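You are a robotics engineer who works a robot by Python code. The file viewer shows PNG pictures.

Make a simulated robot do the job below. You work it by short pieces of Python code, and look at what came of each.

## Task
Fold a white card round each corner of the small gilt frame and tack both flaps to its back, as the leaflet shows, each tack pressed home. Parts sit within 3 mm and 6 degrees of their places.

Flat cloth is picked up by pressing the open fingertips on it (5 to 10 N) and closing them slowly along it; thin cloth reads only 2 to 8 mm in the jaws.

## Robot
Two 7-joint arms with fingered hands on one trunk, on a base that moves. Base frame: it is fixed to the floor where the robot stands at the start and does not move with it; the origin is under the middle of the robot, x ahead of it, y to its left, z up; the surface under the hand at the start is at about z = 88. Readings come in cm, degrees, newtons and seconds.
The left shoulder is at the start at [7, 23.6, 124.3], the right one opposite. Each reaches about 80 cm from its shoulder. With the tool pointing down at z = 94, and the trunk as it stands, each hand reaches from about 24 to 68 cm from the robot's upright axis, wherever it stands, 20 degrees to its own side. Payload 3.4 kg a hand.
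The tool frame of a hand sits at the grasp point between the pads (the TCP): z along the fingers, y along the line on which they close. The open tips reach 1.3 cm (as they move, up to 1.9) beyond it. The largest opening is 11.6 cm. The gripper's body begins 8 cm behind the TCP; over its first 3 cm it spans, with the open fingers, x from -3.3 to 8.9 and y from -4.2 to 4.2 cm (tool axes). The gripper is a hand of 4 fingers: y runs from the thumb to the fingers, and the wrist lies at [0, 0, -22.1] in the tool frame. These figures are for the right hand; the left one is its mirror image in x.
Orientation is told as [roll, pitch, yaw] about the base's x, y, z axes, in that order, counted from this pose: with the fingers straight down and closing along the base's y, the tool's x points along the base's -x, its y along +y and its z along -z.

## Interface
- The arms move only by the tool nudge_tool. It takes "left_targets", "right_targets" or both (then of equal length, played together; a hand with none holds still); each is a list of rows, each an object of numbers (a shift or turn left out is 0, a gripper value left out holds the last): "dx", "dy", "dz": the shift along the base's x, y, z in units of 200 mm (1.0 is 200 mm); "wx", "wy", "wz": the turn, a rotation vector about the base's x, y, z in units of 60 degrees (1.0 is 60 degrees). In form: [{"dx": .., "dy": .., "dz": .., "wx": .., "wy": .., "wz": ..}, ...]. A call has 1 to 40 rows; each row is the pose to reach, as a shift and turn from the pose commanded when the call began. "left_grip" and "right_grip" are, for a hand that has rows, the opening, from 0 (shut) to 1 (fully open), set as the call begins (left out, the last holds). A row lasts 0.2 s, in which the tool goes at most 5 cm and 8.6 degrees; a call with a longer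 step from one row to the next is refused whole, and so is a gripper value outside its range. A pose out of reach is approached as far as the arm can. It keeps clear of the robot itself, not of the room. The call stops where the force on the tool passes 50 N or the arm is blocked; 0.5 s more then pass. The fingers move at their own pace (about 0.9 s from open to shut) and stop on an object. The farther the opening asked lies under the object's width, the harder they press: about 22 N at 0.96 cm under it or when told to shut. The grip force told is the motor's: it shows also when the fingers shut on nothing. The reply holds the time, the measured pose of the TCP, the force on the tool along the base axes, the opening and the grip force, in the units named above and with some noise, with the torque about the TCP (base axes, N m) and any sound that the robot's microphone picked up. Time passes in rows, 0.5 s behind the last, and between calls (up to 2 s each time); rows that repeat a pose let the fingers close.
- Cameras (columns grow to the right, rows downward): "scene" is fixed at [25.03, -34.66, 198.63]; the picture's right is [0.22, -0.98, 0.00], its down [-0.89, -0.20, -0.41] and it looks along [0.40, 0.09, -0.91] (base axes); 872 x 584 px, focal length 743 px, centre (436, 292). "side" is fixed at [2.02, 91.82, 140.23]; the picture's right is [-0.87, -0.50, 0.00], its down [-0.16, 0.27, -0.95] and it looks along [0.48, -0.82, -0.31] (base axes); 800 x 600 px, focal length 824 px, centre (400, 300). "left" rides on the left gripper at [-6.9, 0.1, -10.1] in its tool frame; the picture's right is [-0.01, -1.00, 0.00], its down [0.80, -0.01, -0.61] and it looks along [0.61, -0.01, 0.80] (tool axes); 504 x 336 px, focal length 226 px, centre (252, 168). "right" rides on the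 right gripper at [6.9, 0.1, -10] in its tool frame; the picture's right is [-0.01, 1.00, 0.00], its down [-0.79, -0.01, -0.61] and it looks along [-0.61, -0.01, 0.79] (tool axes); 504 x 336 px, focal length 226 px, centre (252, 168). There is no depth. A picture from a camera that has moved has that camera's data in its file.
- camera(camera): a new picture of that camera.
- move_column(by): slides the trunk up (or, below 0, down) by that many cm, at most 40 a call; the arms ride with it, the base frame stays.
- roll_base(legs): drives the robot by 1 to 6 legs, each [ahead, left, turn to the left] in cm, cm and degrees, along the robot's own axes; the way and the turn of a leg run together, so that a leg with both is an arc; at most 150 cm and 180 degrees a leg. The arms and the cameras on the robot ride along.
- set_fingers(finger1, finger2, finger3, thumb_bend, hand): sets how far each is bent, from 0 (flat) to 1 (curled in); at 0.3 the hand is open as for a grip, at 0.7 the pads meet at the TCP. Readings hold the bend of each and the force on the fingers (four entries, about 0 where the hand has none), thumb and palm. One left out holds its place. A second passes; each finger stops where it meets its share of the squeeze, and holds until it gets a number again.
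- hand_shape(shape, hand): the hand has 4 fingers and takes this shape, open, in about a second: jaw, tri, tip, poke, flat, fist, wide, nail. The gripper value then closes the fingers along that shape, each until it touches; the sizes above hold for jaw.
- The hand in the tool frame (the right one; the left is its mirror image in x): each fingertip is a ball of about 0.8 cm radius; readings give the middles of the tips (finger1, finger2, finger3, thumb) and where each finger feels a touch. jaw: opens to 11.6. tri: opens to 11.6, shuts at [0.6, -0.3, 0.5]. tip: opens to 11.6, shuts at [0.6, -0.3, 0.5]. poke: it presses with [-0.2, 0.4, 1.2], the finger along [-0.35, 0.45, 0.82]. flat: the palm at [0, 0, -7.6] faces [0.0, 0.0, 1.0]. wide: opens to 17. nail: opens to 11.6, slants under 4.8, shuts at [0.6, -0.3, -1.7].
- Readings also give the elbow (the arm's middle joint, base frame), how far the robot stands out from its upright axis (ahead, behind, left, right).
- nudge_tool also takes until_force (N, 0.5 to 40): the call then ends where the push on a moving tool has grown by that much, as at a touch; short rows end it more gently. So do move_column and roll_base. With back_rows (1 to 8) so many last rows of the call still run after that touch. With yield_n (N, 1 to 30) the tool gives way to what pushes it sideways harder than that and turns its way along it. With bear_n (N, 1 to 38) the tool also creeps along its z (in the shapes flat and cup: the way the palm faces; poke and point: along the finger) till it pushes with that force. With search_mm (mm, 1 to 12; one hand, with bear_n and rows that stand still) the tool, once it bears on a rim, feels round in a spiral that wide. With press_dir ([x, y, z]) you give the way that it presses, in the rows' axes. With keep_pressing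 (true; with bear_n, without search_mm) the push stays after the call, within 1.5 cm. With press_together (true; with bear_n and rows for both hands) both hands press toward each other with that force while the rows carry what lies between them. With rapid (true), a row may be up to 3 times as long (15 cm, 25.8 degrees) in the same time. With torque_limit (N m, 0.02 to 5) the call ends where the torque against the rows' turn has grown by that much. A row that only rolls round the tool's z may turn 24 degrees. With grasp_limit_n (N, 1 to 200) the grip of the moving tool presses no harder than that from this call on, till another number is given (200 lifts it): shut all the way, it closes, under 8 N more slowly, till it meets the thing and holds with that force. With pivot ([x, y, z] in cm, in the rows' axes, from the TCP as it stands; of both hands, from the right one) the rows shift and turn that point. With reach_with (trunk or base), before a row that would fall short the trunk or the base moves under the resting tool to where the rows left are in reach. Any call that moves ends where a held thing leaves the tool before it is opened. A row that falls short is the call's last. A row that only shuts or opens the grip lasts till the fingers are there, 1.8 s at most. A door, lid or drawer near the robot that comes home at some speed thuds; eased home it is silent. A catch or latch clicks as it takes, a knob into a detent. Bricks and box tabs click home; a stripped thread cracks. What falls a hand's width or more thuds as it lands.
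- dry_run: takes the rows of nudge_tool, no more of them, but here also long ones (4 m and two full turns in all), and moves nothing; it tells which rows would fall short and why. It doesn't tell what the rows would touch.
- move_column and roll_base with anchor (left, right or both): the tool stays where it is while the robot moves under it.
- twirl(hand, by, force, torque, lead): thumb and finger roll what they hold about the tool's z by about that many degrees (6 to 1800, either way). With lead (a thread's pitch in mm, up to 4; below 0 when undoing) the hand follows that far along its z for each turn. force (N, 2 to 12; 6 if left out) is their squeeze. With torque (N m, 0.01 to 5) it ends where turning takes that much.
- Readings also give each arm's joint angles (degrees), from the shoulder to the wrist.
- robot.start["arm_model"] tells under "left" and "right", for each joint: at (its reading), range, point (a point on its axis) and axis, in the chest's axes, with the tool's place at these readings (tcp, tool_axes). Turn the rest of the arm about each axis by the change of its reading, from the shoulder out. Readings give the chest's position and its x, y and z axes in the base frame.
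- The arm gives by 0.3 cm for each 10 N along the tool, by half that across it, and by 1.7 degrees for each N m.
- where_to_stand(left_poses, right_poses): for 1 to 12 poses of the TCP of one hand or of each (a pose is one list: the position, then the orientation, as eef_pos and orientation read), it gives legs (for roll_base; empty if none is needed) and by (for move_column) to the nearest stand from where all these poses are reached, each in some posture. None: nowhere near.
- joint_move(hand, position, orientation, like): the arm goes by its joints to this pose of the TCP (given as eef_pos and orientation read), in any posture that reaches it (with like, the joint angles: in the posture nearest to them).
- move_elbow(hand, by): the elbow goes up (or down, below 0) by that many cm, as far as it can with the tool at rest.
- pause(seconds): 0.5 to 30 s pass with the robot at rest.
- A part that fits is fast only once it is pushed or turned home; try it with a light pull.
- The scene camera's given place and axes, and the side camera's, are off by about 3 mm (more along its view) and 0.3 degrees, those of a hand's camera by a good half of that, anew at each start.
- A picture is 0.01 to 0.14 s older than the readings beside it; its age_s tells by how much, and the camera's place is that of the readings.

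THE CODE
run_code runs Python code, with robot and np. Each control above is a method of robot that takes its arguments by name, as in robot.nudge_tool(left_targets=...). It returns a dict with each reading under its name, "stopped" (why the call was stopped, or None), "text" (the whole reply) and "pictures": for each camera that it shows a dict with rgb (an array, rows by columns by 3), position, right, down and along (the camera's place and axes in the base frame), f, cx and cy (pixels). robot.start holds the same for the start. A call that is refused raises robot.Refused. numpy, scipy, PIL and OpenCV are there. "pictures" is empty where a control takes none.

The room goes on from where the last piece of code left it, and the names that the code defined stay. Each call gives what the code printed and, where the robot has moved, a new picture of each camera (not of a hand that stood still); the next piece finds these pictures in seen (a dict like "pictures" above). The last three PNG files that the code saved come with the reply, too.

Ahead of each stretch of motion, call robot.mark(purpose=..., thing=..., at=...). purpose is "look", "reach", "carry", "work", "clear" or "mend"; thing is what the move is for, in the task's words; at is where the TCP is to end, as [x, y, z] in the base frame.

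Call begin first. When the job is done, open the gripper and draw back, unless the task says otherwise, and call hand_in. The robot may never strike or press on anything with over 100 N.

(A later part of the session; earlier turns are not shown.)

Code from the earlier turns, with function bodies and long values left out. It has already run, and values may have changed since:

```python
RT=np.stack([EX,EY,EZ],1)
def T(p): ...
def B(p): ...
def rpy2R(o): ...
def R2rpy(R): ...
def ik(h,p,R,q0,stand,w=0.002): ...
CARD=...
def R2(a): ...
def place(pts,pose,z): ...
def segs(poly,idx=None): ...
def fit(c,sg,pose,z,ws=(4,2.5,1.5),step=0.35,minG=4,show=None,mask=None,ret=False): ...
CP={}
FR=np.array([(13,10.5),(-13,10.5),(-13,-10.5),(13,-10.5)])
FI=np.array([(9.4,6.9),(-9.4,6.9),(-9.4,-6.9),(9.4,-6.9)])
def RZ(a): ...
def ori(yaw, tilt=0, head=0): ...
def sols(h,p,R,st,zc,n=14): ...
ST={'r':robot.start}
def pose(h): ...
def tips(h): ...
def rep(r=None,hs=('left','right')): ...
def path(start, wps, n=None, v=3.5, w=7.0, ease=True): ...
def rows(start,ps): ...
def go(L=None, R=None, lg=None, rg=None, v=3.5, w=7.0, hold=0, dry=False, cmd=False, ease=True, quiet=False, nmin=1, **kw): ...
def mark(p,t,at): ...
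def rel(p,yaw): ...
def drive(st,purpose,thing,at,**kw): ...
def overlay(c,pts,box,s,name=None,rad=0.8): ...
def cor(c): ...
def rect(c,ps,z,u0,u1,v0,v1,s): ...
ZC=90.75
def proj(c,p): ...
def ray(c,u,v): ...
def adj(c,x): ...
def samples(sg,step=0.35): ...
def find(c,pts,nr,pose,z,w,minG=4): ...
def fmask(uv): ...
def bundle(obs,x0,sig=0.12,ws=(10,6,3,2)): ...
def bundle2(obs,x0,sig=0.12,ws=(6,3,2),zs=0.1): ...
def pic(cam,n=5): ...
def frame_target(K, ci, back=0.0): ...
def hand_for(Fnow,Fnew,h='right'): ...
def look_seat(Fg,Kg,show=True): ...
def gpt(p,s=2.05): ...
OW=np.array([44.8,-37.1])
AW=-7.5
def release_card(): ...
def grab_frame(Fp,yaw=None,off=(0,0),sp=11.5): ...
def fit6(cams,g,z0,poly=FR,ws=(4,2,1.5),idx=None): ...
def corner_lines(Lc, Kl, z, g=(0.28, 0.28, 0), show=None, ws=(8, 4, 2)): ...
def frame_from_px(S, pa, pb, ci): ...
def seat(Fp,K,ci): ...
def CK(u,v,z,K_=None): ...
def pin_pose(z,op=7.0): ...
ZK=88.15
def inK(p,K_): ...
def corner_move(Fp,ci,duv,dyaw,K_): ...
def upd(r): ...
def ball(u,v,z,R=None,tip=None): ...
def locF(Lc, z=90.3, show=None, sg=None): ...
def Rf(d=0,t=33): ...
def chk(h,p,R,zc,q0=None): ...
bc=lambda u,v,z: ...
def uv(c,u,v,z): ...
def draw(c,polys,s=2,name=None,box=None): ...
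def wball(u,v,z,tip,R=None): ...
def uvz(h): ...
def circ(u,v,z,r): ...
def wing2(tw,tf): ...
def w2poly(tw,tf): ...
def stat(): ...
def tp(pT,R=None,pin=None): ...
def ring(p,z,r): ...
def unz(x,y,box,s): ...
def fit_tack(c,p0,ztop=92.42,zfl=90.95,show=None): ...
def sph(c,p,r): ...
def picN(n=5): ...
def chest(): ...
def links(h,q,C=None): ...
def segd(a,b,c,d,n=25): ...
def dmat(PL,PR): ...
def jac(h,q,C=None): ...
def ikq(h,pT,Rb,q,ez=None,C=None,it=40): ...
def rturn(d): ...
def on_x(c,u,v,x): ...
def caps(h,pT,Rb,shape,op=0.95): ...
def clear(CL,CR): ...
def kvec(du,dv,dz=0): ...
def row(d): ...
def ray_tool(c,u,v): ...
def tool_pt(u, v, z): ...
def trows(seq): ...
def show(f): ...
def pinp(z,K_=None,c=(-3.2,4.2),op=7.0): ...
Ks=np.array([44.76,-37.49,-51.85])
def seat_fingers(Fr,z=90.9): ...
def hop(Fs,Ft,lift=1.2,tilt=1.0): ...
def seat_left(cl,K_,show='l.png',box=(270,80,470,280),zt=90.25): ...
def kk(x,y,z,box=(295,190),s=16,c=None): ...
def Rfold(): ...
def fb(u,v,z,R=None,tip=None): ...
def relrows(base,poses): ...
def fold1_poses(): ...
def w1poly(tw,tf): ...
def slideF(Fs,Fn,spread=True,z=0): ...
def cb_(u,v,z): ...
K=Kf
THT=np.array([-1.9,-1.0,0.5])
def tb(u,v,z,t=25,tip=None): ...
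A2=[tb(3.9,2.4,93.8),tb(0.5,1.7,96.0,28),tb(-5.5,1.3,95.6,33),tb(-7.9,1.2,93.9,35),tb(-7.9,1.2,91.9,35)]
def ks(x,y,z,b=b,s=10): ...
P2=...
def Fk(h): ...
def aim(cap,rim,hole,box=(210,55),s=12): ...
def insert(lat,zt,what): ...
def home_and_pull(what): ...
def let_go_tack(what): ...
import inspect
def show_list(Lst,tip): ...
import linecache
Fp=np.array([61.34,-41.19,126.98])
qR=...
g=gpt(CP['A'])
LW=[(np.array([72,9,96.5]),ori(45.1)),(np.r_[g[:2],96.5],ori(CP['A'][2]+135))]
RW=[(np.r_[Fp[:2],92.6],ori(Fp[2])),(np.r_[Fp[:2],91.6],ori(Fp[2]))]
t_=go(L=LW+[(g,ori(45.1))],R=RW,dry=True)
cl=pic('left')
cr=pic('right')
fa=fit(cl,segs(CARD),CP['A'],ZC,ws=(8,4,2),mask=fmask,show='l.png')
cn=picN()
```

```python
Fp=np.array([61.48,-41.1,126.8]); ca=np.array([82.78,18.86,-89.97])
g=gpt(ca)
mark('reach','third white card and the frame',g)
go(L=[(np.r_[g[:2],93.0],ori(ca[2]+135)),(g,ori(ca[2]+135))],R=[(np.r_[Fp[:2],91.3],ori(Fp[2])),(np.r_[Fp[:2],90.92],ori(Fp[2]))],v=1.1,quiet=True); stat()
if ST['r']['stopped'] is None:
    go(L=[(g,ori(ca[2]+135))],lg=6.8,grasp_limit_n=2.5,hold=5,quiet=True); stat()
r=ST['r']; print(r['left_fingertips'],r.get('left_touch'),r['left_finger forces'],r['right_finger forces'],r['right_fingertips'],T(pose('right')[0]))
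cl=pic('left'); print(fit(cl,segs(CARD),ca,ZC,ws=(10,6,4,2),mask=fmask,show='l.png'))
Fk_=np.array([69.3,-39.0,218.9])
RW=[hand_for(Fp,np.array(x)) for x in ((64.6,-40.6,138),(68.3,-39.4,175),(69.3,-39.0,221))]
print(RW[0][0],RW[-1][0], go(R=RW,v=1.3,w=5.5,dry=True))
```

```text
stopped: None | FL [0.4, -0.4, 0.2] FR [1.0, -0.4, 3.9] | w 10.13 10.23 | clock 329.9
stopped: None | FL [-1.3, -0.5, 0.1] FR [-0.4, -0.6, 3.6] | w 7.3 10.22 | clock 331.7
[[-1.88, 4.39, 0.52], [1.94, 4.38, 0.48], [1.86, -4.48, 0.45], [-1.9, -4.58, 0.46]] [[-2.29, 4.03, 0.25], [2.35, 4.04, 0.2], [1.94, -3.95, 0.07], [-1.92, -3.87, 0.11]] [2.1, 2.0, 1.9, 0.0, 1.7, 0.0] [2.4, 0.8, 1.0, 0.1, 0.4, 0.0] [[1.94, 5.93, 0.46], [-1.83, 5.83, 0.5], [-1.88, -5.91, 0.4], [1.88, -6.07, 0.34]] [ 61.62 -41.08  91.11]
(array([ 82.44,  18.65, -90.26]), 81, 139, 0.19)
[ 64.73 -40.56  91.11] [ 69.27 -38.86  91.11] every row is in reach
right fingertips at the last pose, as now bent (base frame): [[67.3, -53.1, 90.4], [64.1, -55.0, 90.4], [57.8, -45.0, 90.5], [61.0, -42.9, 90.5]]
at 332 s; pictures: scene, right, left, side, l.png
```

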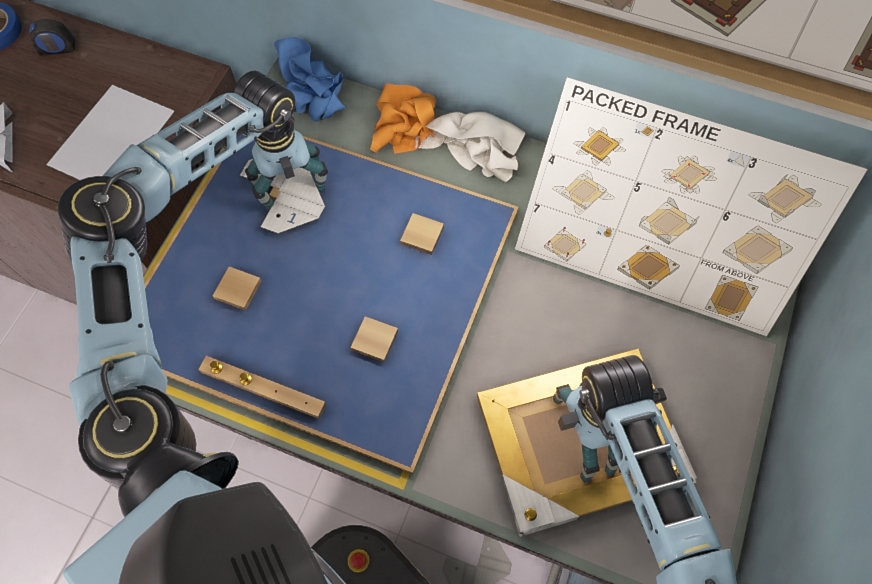

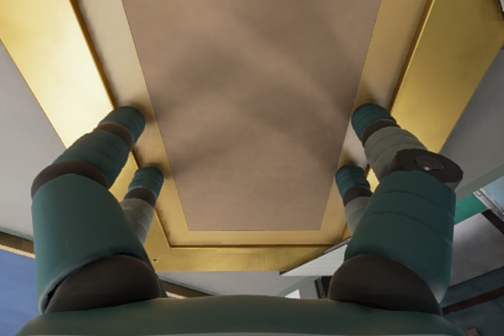

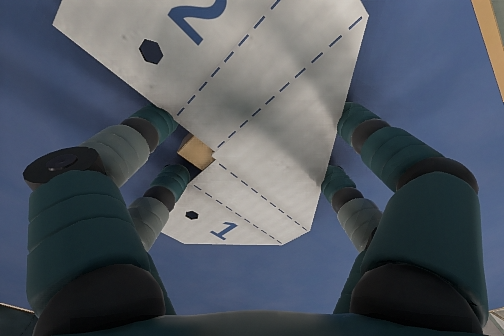

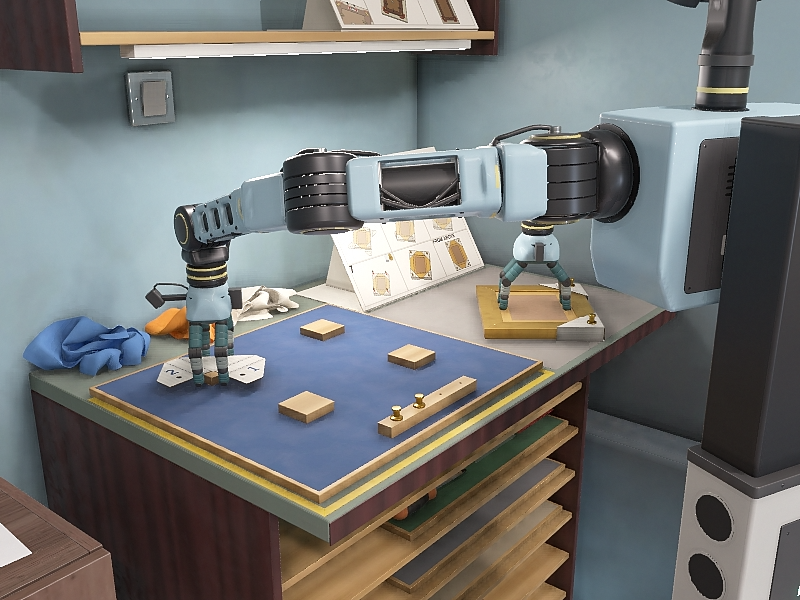

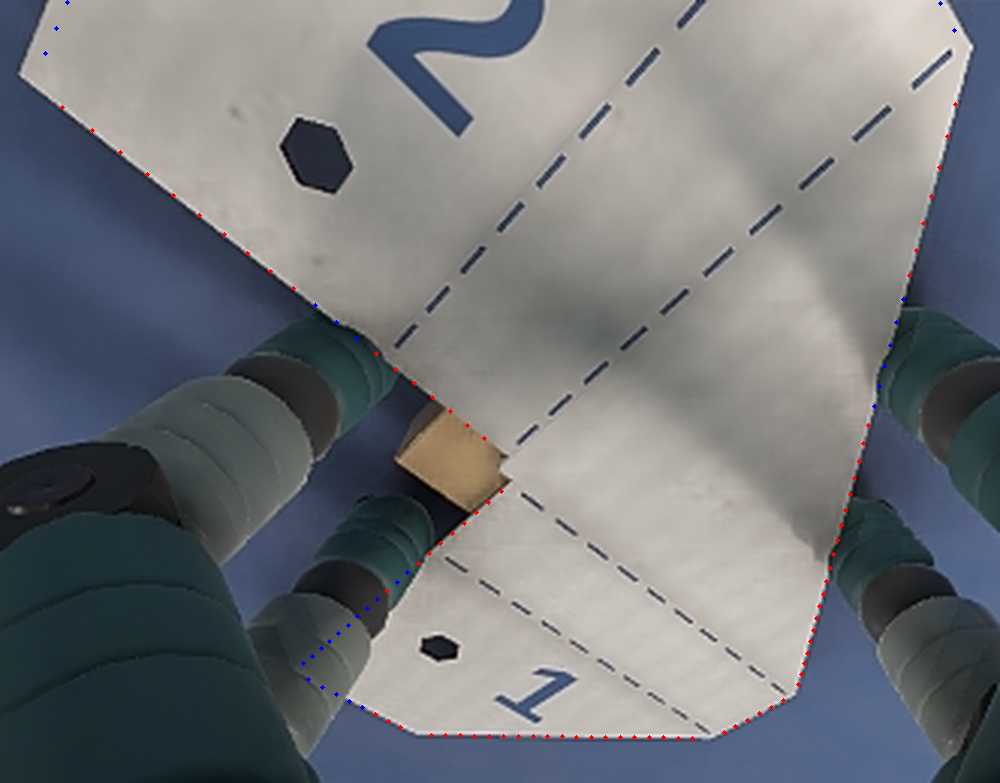

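```python
mark('carry','gilt frame',RW[-1][0])
r=robot.nudge_tool(right_targets=[{}],right_grip=11.5/11.6); upd(r); stat(); print(r['right_fingertips'],r['right_finger forces'])
go(R=RW,v=1.3,w=5.5,bear_n=4,quiet=True); stat()
r=ST['r']; print(T(pose('right')[0]),r['right_orientation'],r['right_fingertips'],r.get('right_touch'),r['right_finger forces'])
r=robot.nudge_tool(right_targets=[{}],right_grip=10.3/11.6); upd(r); stat()
cr=pic('right'); cs=pic('scene')
print(fit(cr,segs(FR)+segs(FI),Fk_,90.2,ws=(12,8,4,2),mask=fmask,show='r.png'))
print(fit(cs,segs(FR),Fk_,90.2,ws=(8,4,2),show='s.png'))
```

```text
stopped: None | FL [0.3, -0.1, 0.3] FR [-3.0, -1.1, 7.4] | w 7.3 11.6 | clock 332.8
[[1.86, 6.19, 0.71], [-1.86, 6.16, 0.63], [-1.85, -6.13, 0.74], [1.93, -6.18, 0.69]] [9.0, 5.3, 8.3, 0.0, 8.0, 0.1]
stopped: None | FL [0.0, -0.9, -0.5] FR [-1.4, -0.8, 5.1] | w 7.3 11.51 | clock 337.4
[ 69.5  -38.89  91.38] [0.8, 0.1, -149.2] [[1.9, 6.09, 0.81], [-1.93, 6.15, 0.83], [-1.85, -6.28, 0.62], [1.74, -6.35, 0.6]] [[2.25, 6.84, 1.25], [-1.93, 6.74, 1.27], [-1.91, -7.05, 1.02], [1.9, -7.05, 0.96]] [24.7, 22.2, 23.1, 0.0, 21.6, 0.0]
stopped: None | FL [-0.2, -0.5, -0.1] FR [0.6, -0.4, 7.3] | w 7.3 9.74 | clock 338.3
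(array([ 69.2 , -38.7 , 219.15]), 109, 444, 0.19)
(array([ 69.31, -39.06, 220.1 ]), 200, 264, 0.14)
at 338 s; pictures: scene, right, side, r.png, s.png
```

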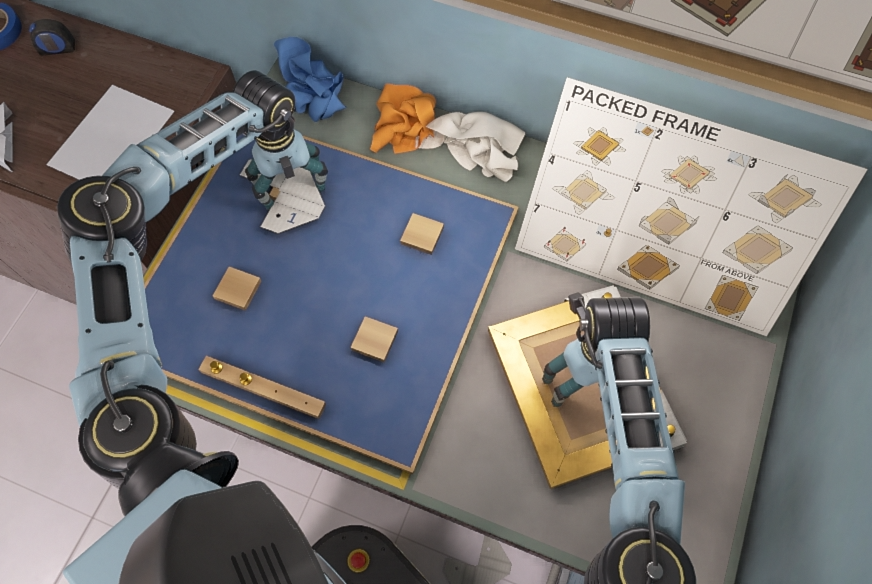

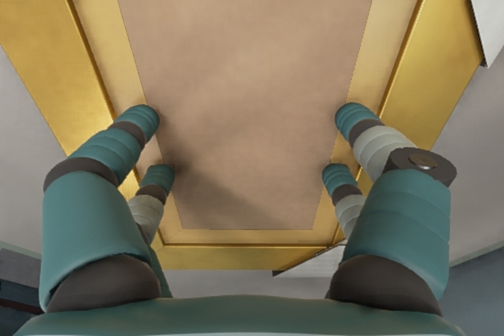

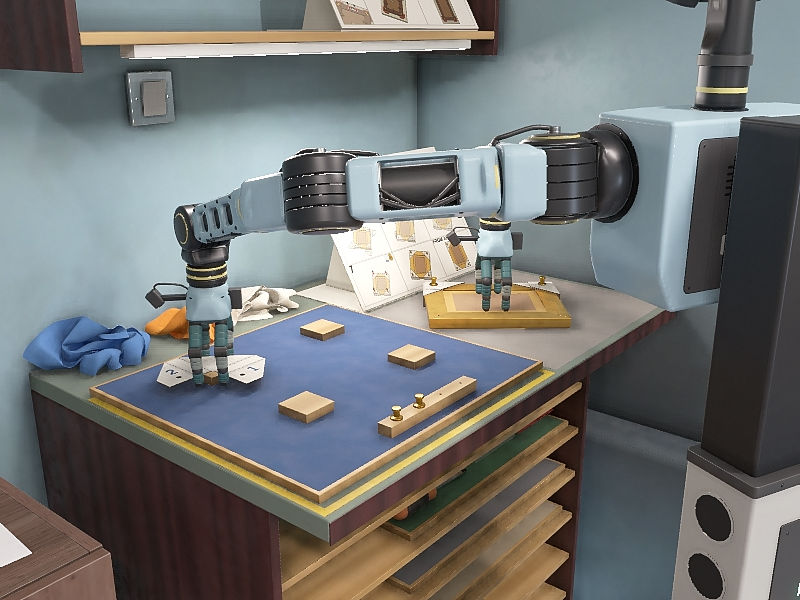

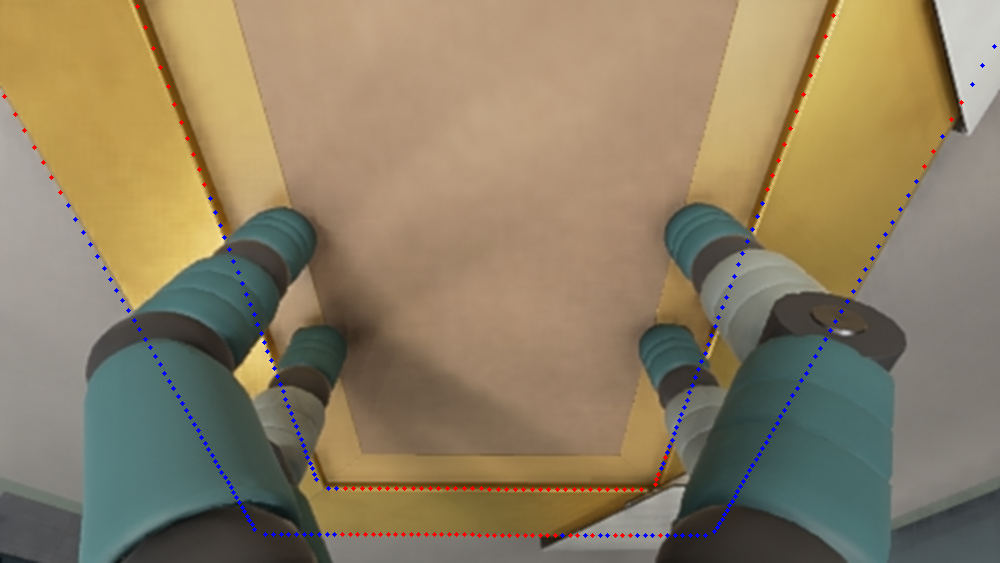

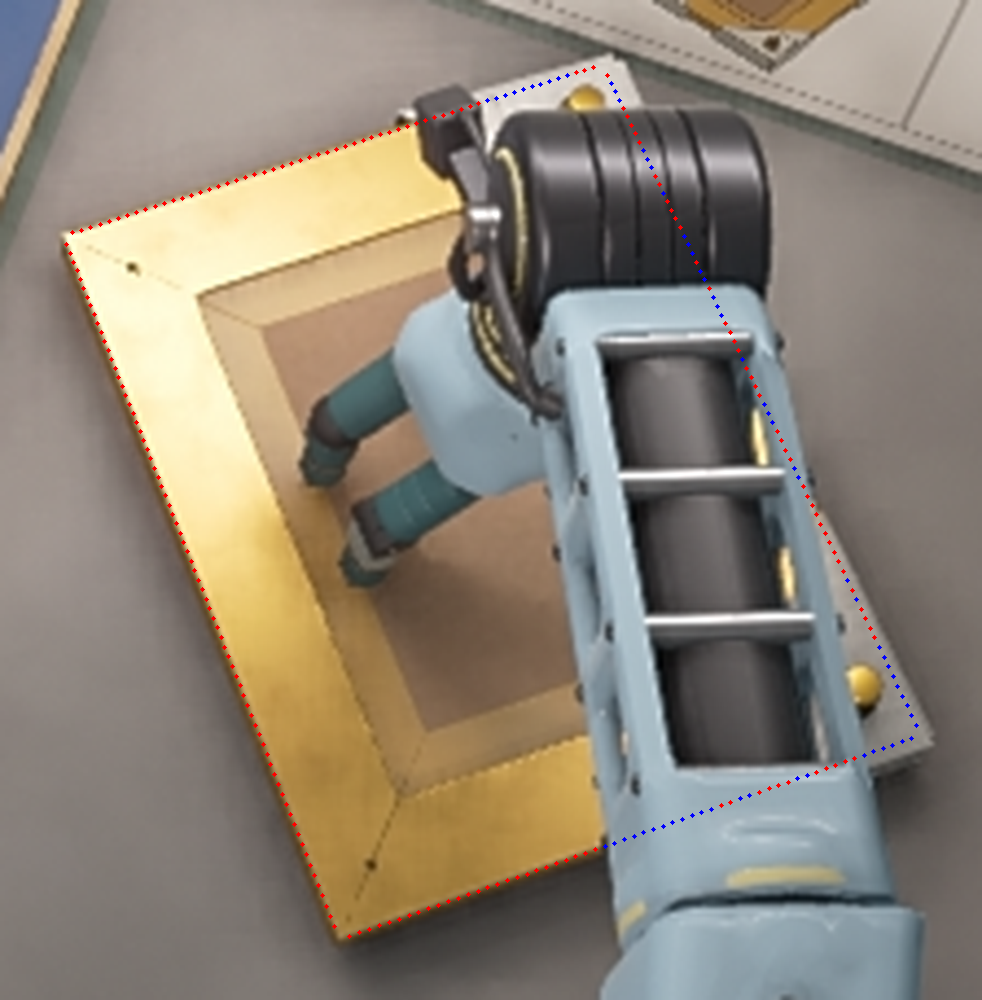

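```python
Fr=np.array([69.2,-38.75,219.4]); Fs=np.array([69.31,-39.06,220.0])
pd_=np.r_[OW+R2(AW)@[2.27,0],88.75]; Rd=ori(90+AW,7,AW)
p=T(pose('left')[0])
LW=[(p+[-0.2,0,2.2],None),(p+[-4,-4,4.8],ori(48)),(np.array([55,-22,96]),ori(73,4,AW)),(pd_+[-0.3,0.6,4.5],Rd),(pd_+[0,0,1.0],Rd)]
PR,_=links('right',ST['r']['right_joint angles']); q=np.array(ST['r']['left_joint angles'])
for p_,R_ in LW[2:]+[(pd_,Rd),pinp(92.3,Ks),pinp(89.1,Ks)]:
    q,P_,e=ikq('left',p_,R_,q); print(p_.round(1),P_[3].round(1),round(e,2),dmat(P_,PR).min().round(1))
t_=go(L=LW+[(pd_,Rd)],dry=True); print(t_)
if t_.startswith('every'):
    mark('carry','third white card',pd_)
    go(L=LW,v=3.0,quiet=True); stat()
    if ST['r']['stopped'] is None:
        go(L=[(pd_,Rd)],v=0.3,ease=False,until_force=2,quiet=True); stat()
print(T(pose('left')[0]),ST['r']['left_finger forces'])
```

```text
[ 55 -22  96] [ 61.8   7.2 122.7] 0.0 21.4
[ 46.8 -36.8  93.2] [ 58.1  -9.8 120.1] 0.0 11.0
[ 47.1 -37.4  89.8] [ 57.4 -10.3 118.4] 0.0 11.7
[ 47.1 -37.4  88.8] [ 57.3 -10.4 118. ] 0.0 12.3
[ 41.8 -31.9  92.3] [ 59.2  -7.2 118.6] 0.0 15.9
[ 41.8 -31.9  89.1] [ 58.8  -7.2 117.2] 0.0 16.9
every row is in reach
left fingertips at the last pose, as now bent (base frame): [[37.3, -41.2, 87.8], [36.2, -44.8, 87.8], [44.7, -47.3, 88.9], [45.7, -43.6, 88.9]]
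clock: 338.9
stopped: stopped in row 1 (right hand): the held thing left the tool; the commanded pose is now the measured one | FL [-0.2, 0.7, 0.0] FR [0.0, 0.5, -0.4] | w 7.3 10.27 | clock 338.9
[84.27 17.34 90.87] [2.1, 2.0, 1.7, 0.0, 1.6, 0.1]
at 339 s; pictures: scene, right, side
```

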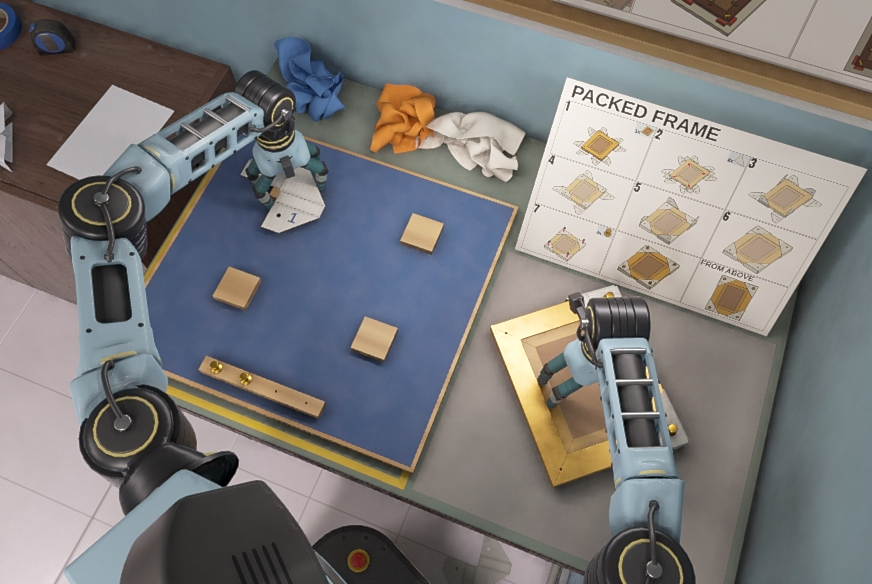

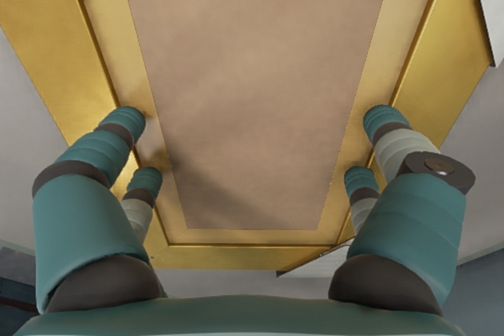

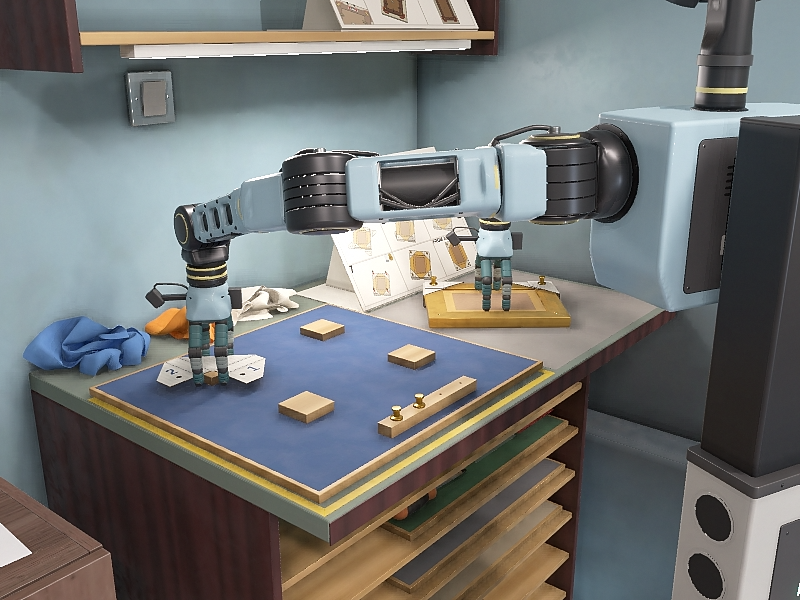

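```python
mark('carry','third white card',pd_)
go(L=LW,v=3.0,quiet=True); stat()
if ST['r']['stopped'] is None:
    go(L=[(pd_,Rd)],v=0.3,ease=False,until_force=2,quiet=True); stat()
print(T(pose('left')[0]),ST['r']['left_finger forces'])
```

```text
stopped: None | FL [0.3, -0.6, -0.4] FR [0.0, 0.2, 0.8] | w 7.25 10.2 | clock 345.7
clock: 347.3
stopped: stopped in row 4 (left hand): the force on the tool changed by as much as was asked; the commanded pose now lies on the row's line, as far along as the tool got | FL [-0.6, 0.0, 0.6] FR [-0.1, -0.1, 0.4] | w 7.21 10.2 | clock 347.3
[ 46.9  -37.24  89.  ] [2.5, 1.8, 1.4, 0.1, 1.1, 0.0]
at 347 s; pictures: scene, left, side
```

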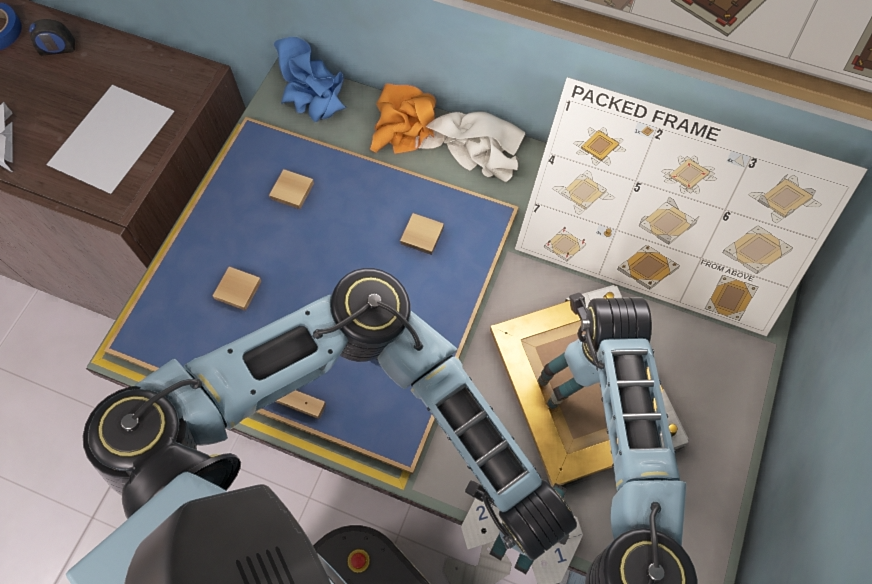

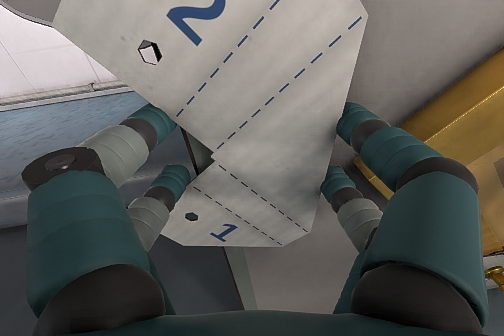

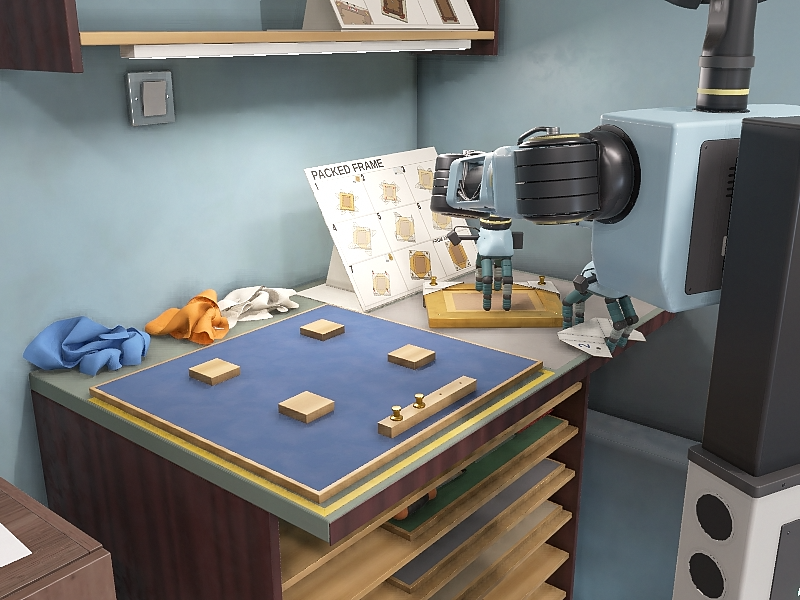

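```python
K=np.array([44.75,-37.25,-52.3]); p=T(pose('left')[0])
mark('clear','third white card',pinp(92.3)[0])
go(L=[(p,None)],lg=8.2,hold=1,quiet=True); stat(); print(ST['r']['left_finger forces'])
LW=[(p+[-0.25,0.15,2.7],None),(pinp(92.3)[0],pinp(92.3)[1])]
t_=go(L=LW+[pinp(89.2)],dry=True); print(t_)
if t_.startswith('every') and ST['r']['stopped'] is None:
    go(L=LW,v=2.5,quiet=True); stat()
cl=pic('left'); cn=picN()
print(fit(cl,segs(CARD),K,ZK,ws=(14,8,4,2),mask=fmask,show='l.png'))
print(fit(cn,segs(CARD),K,ZK+0.1,ws=(14,8,4,2),mask=fmask))
cs=pic('scene'); print(fit(cs,segs(CARD),K,ZK,ws=(5,3,2),show='s.png')); print(fit(cs,segs(FR),Fs,90.2,ws=(5,3,2)))
```

```text
stopped: None | FL [0.7, -0.5, -0.1] FR [-0.1, -0.2, 0.9] | w 8.19 10.2 | clock 348.4
[0.0, 0.0, 0.1, 0.0, 0.0, 0.0]
every row is in reach
left fingertips at the last pose, as now bent (base frame): [[32.4, -34.5, 88.7], [31.4, -38.2, 88.7], [40.8, -40.9, 88.7], [41.9, -37.3, 88.7]]
stopped: None | FL [0.0, 0.4, -0.5] FR [0.0, 0.9, -0.4] | w 8.18 10.2 | clock 350.3
(array([ 45.04, -37.36, -53.26]), 99, 139, 0.11)
(array([ 45.01, -36.92, -51.83]), 70, 139, 0.57)
(array([ 44.8 , -37.45, -53.05]), 107, 139, 0.18)
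(array([ 69.55, -39.33, 220.09]), 196, 264, 0.14)
at 350 s; pictures: scene, left, side, l.png, s.png
```

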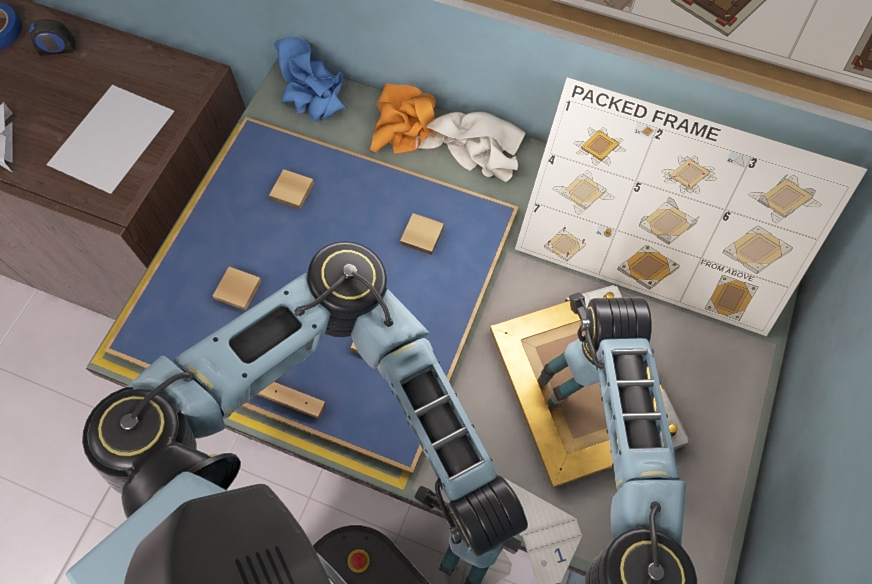

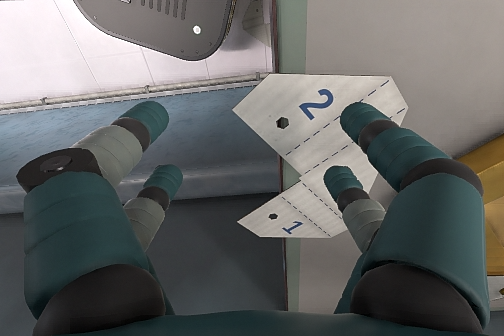

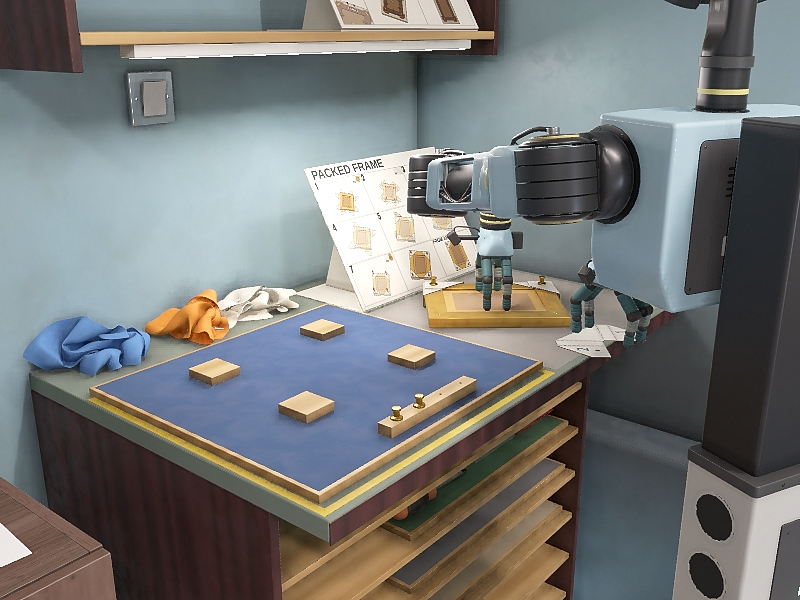

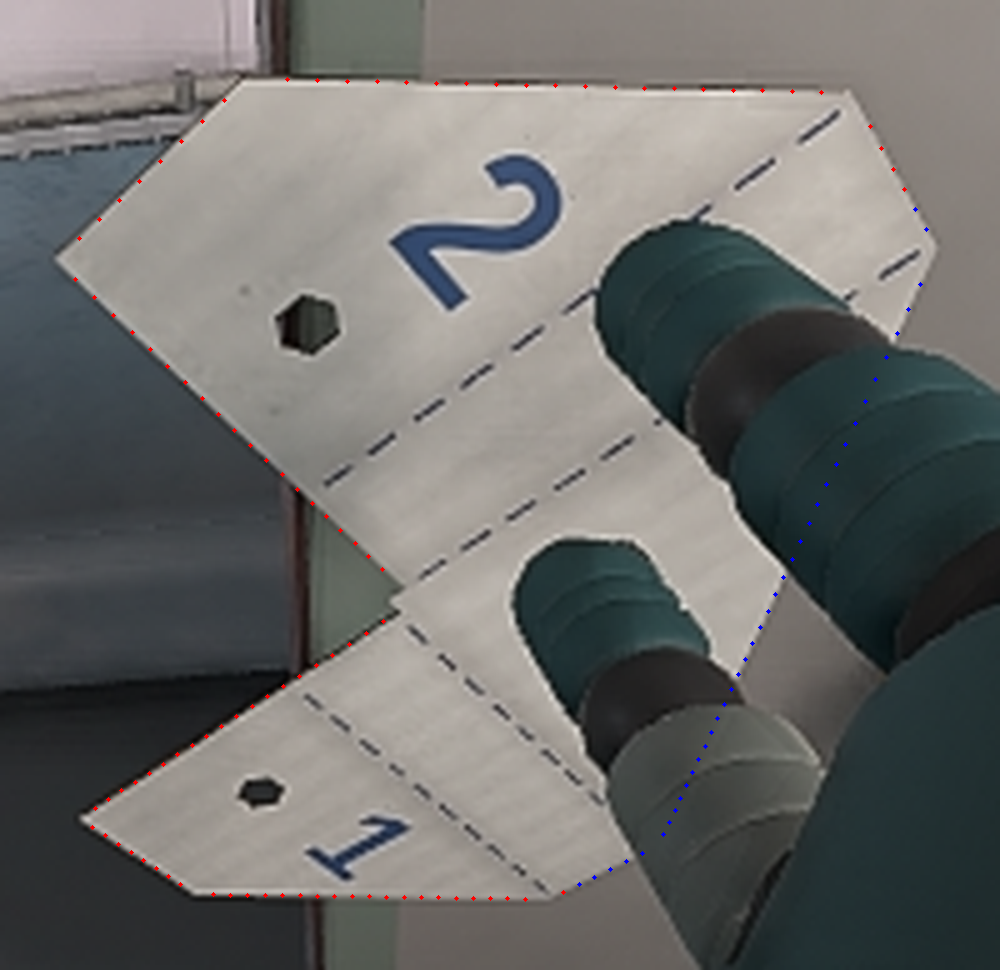

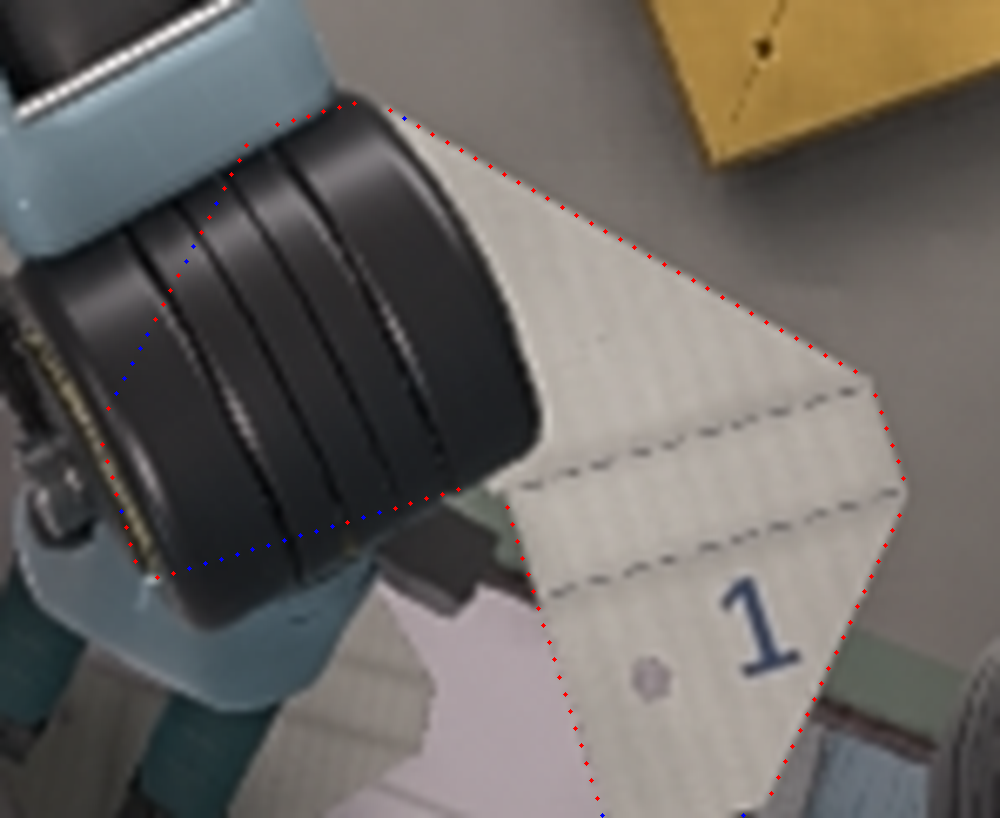

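```python
K=np.array([45.0,-37.3,-53.2]); Ks=np.array([44.8,-37.45,-53.05]); Fs=np.array([69.55,-39.33,220.09])
cr=pic('right'); Fr=fit(cr,segs(FR)+segs(FI),Fs,90.3,ws=(12,8,4,2),mask=fmask)[0]; print(Fr,T(pose('right')[0]),ST['r']['right_orientation'])
Fr=np.r_[Fr[:2],(Fr[2]+Fs[2])/2]
mark('work','third white card',pinp(89.45)[0])
go(L=[pinp(91.0),pinp(90.0)],R=[(np.r_[Fr[:2],91.4],ori(Fr[2])),(np.r_[Fr[:2],91.05],ori(Fr[2]))],lg=7.0,grasp_limit_n=200,v=1.2,quiet=True); stat()
go(L=[pinp(89.1)],v=0.25,ease=False,until_force=4,quiet=True); stat()
r=ST['r']; print(uvz('left'),T(pose('left')[0]))
print(T(pose('right')[0]),r['right_orientation'],r['right_fingertips'],r.get('right_touch'),r['right_finger forces'])
cr=pic('right'); cs=pic('scene')
print(fit(cr,segs(FR)+segs(FI),Fr,90.3,ws=(12,8,4,2),mask=fmask,show='r.png'))
Fs=fit(cs,segs(FR),Fs,90.2,ws=(8,4,2))[0]; print(Fs)
print(fit(cs,segs(CARD),Ks,ZK,ws=(5,3,2)))
Ft=frame_target(Ks,3,0.15); print(Ft)
rows_,p1=hop(Fs,Ft); print(p1,robot.dry_run(right_targets=rows_)['text'])
```

```text
[ 69.43 -39.13 219.8 ] [ 69.4  -38.86  91.44] [0.1, 0.4, -148.0]
stopped: None | FL [0.9, 0.6, 0.8] FR [-0.1, 0.7, 3.4] | w 6.93 10.25 | clock 351.8
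clock: 353.4
stopped: stopped in row 4 (left hand): the force on the tool changed by as much as was asked; the commanded pose now lies on the row's line, as far along as the tool got | FL [-0.6, 1.2, 2.2] FR [-0.3, 0.0, 1.7] | w 6.92 10.24 | clock 353.4
[[-10.5   -0.34  89.1 ]
 [ -7.84  -3.09  88.99]
 [ -1.75   2.91  89.07]
 [ -4.38   5.67  89.08]] [ 42.38 -31.65  89.53]
[ 69.58 -39.11  91.09] [0.4, -0.2, -148.7] [[1.91, 5.89, 0.43], [-1.91, 5.9, 0.51], [-1.88, -5.93, 0.45], [1.83, -6.04, 0.27]] [[1.92, 5.86, 1.17], [-1.94, 5.88, 1.22], None, None] [0.7, 0.6, 0.1, 0.0, 0.1, 0.0]
(array([ 69.63, -38.98, 219.13]), 102, 444, 0.1)
[ 69.55 -39.33 220.09]
(array([ 44.82, -37.45, -53.03]), 102, 139, 0.12)
[ 62.04 -38.1  216.95]
[ 62.09 -37.89  91.09] every row is in reach
right fingertips at the last pose, as now bent (base frame): [[60.1, -51.1, 90.6], [56.7, -52.9, 90.6], [51.1, -42.5, 90.5], [54.4, -40.7, 90.6]]
at 353 s; pictures: scene, right, left, side, r.png
```

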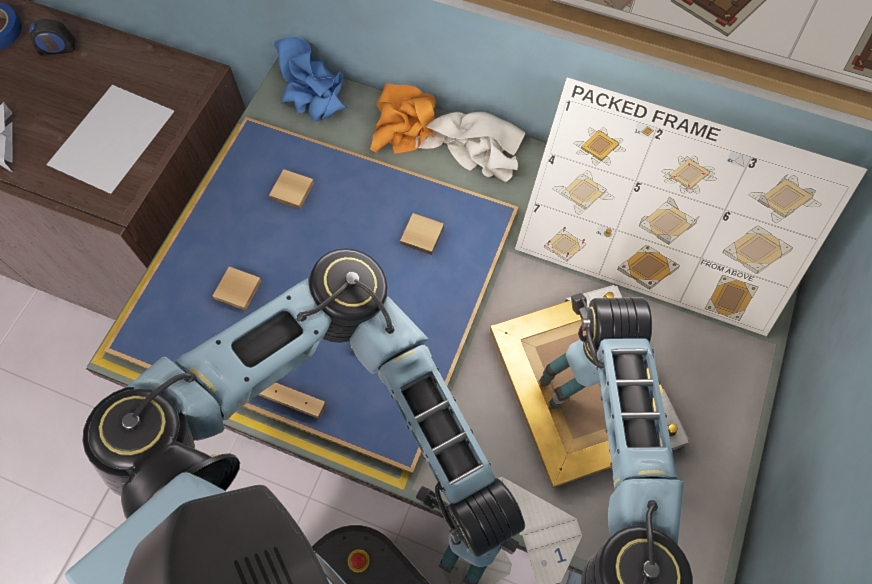

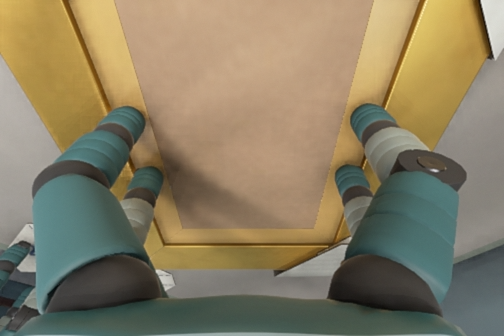

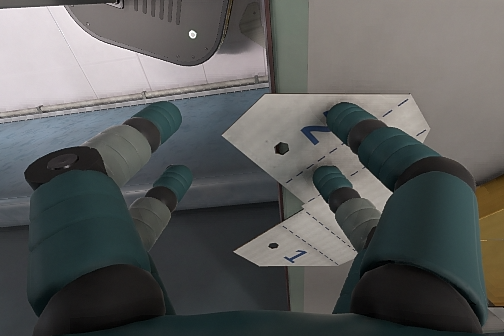

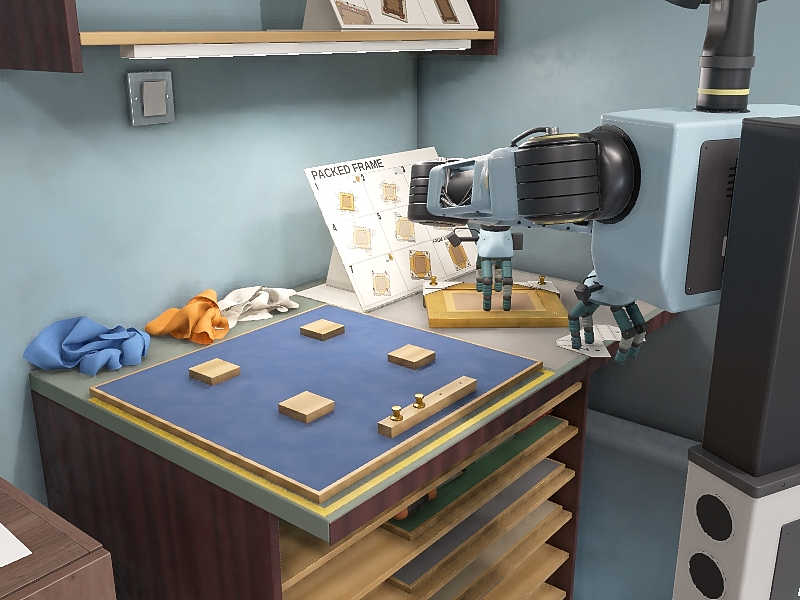

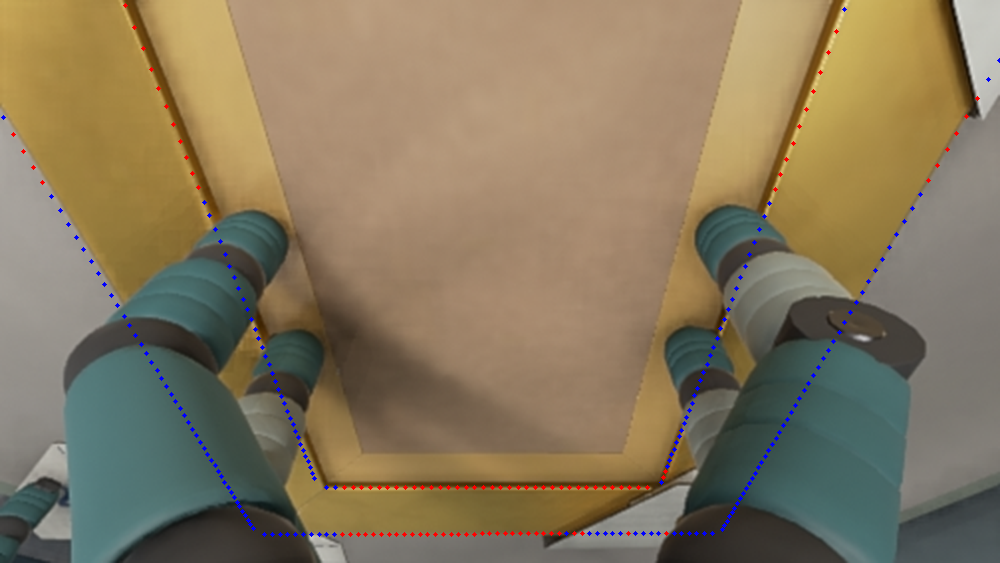

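```python
r=robot.nudge_tool(left_targets=[{}]*2,bear_n=6,keep_pressing=True); upd(r); stat()
mark('carry','gilt frame',p1)
r=robot.nudge_tool(right_targets=[row([0,0,-0.1])],right_grip=11.5/11.6); upd(r); stat(); print(r['right_finger forces'],r['right_fingertips'])
rows_,p1=hop(Fs,Ft)
r=robot.nudge_tool(right_targets=rows_); upd(r); stat()
print(T(pose('right')[0]),r['right_fingertips'],r.get('right_touch'),r['right_finger forces'],T(np.array(r['right_elbow'])))
cr=pic('right'); cs=pic('scene'); cl=pic('left')
Fr=fit(cr,segs(FR)+segs(FI),Ft,90.3,ws=(12,8,4,2),mask=fmask,show='r.png')[0]; print(Fr)
Fs=fit(cs,segs(FR),Ft,90.2,ws=(8,4,2),show='s.png')[0]; print(Fs, seat(Fs,Ks,3))
draw(cl,[],16,'l2.png',(295,190,365,270));
```

```text
stopped: None | FL [-0.9, 0.0, 4.9] FR [-0.9, 0.3, 0.2] | w 6.92 10.21 | clock 354.1
left_still pressing with: 6
stopped: None | FL [-0.4, 1.1, 5.9] FR [-0.5, -0.2, 6.3] | w 6.93 11.49 | clock 354.9
left_still pressing with: 6
[4.0, 5.4, 2.4, 0.0, 5.6, 0.0] [[1.9, 6.15, 0.55], [-1.91, 6.13, 0.64], [-1.89, -6.18, 0.6], [1.76, -6.22, 0.6]]
stopped: None | FL [-1.3, 0.5, 6.4] FR [2.2, -0.5, 11.1] | w 7.02 11.56 | clock 357.4
left_still pressing with: 6
[ 61.98 -37.96  91.47] [[1.83, 6.03, 0.62], [-1.84, 6.11, 0.7], [-1.89, -6.18, 0.6], [1.85, -6.27, 0.72]] [[1.91, 6.77, 1.12], [-1.88, 6.79, 1.14], [-1.92, -6.97, 1.07], [1.85, -6.97, 1.27]] [11.3, 16.1, 11.6, 0.0, 17.1, 0.0] [ 36.74 -54.76 118.83]
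[ 61.95 -37.93 217.21]
[ 62.03 -38.16 217.08] [0.45 0.32 0.13]
at 357 s; pictures: scene, right, side, r.png, s.png, l2.png
```

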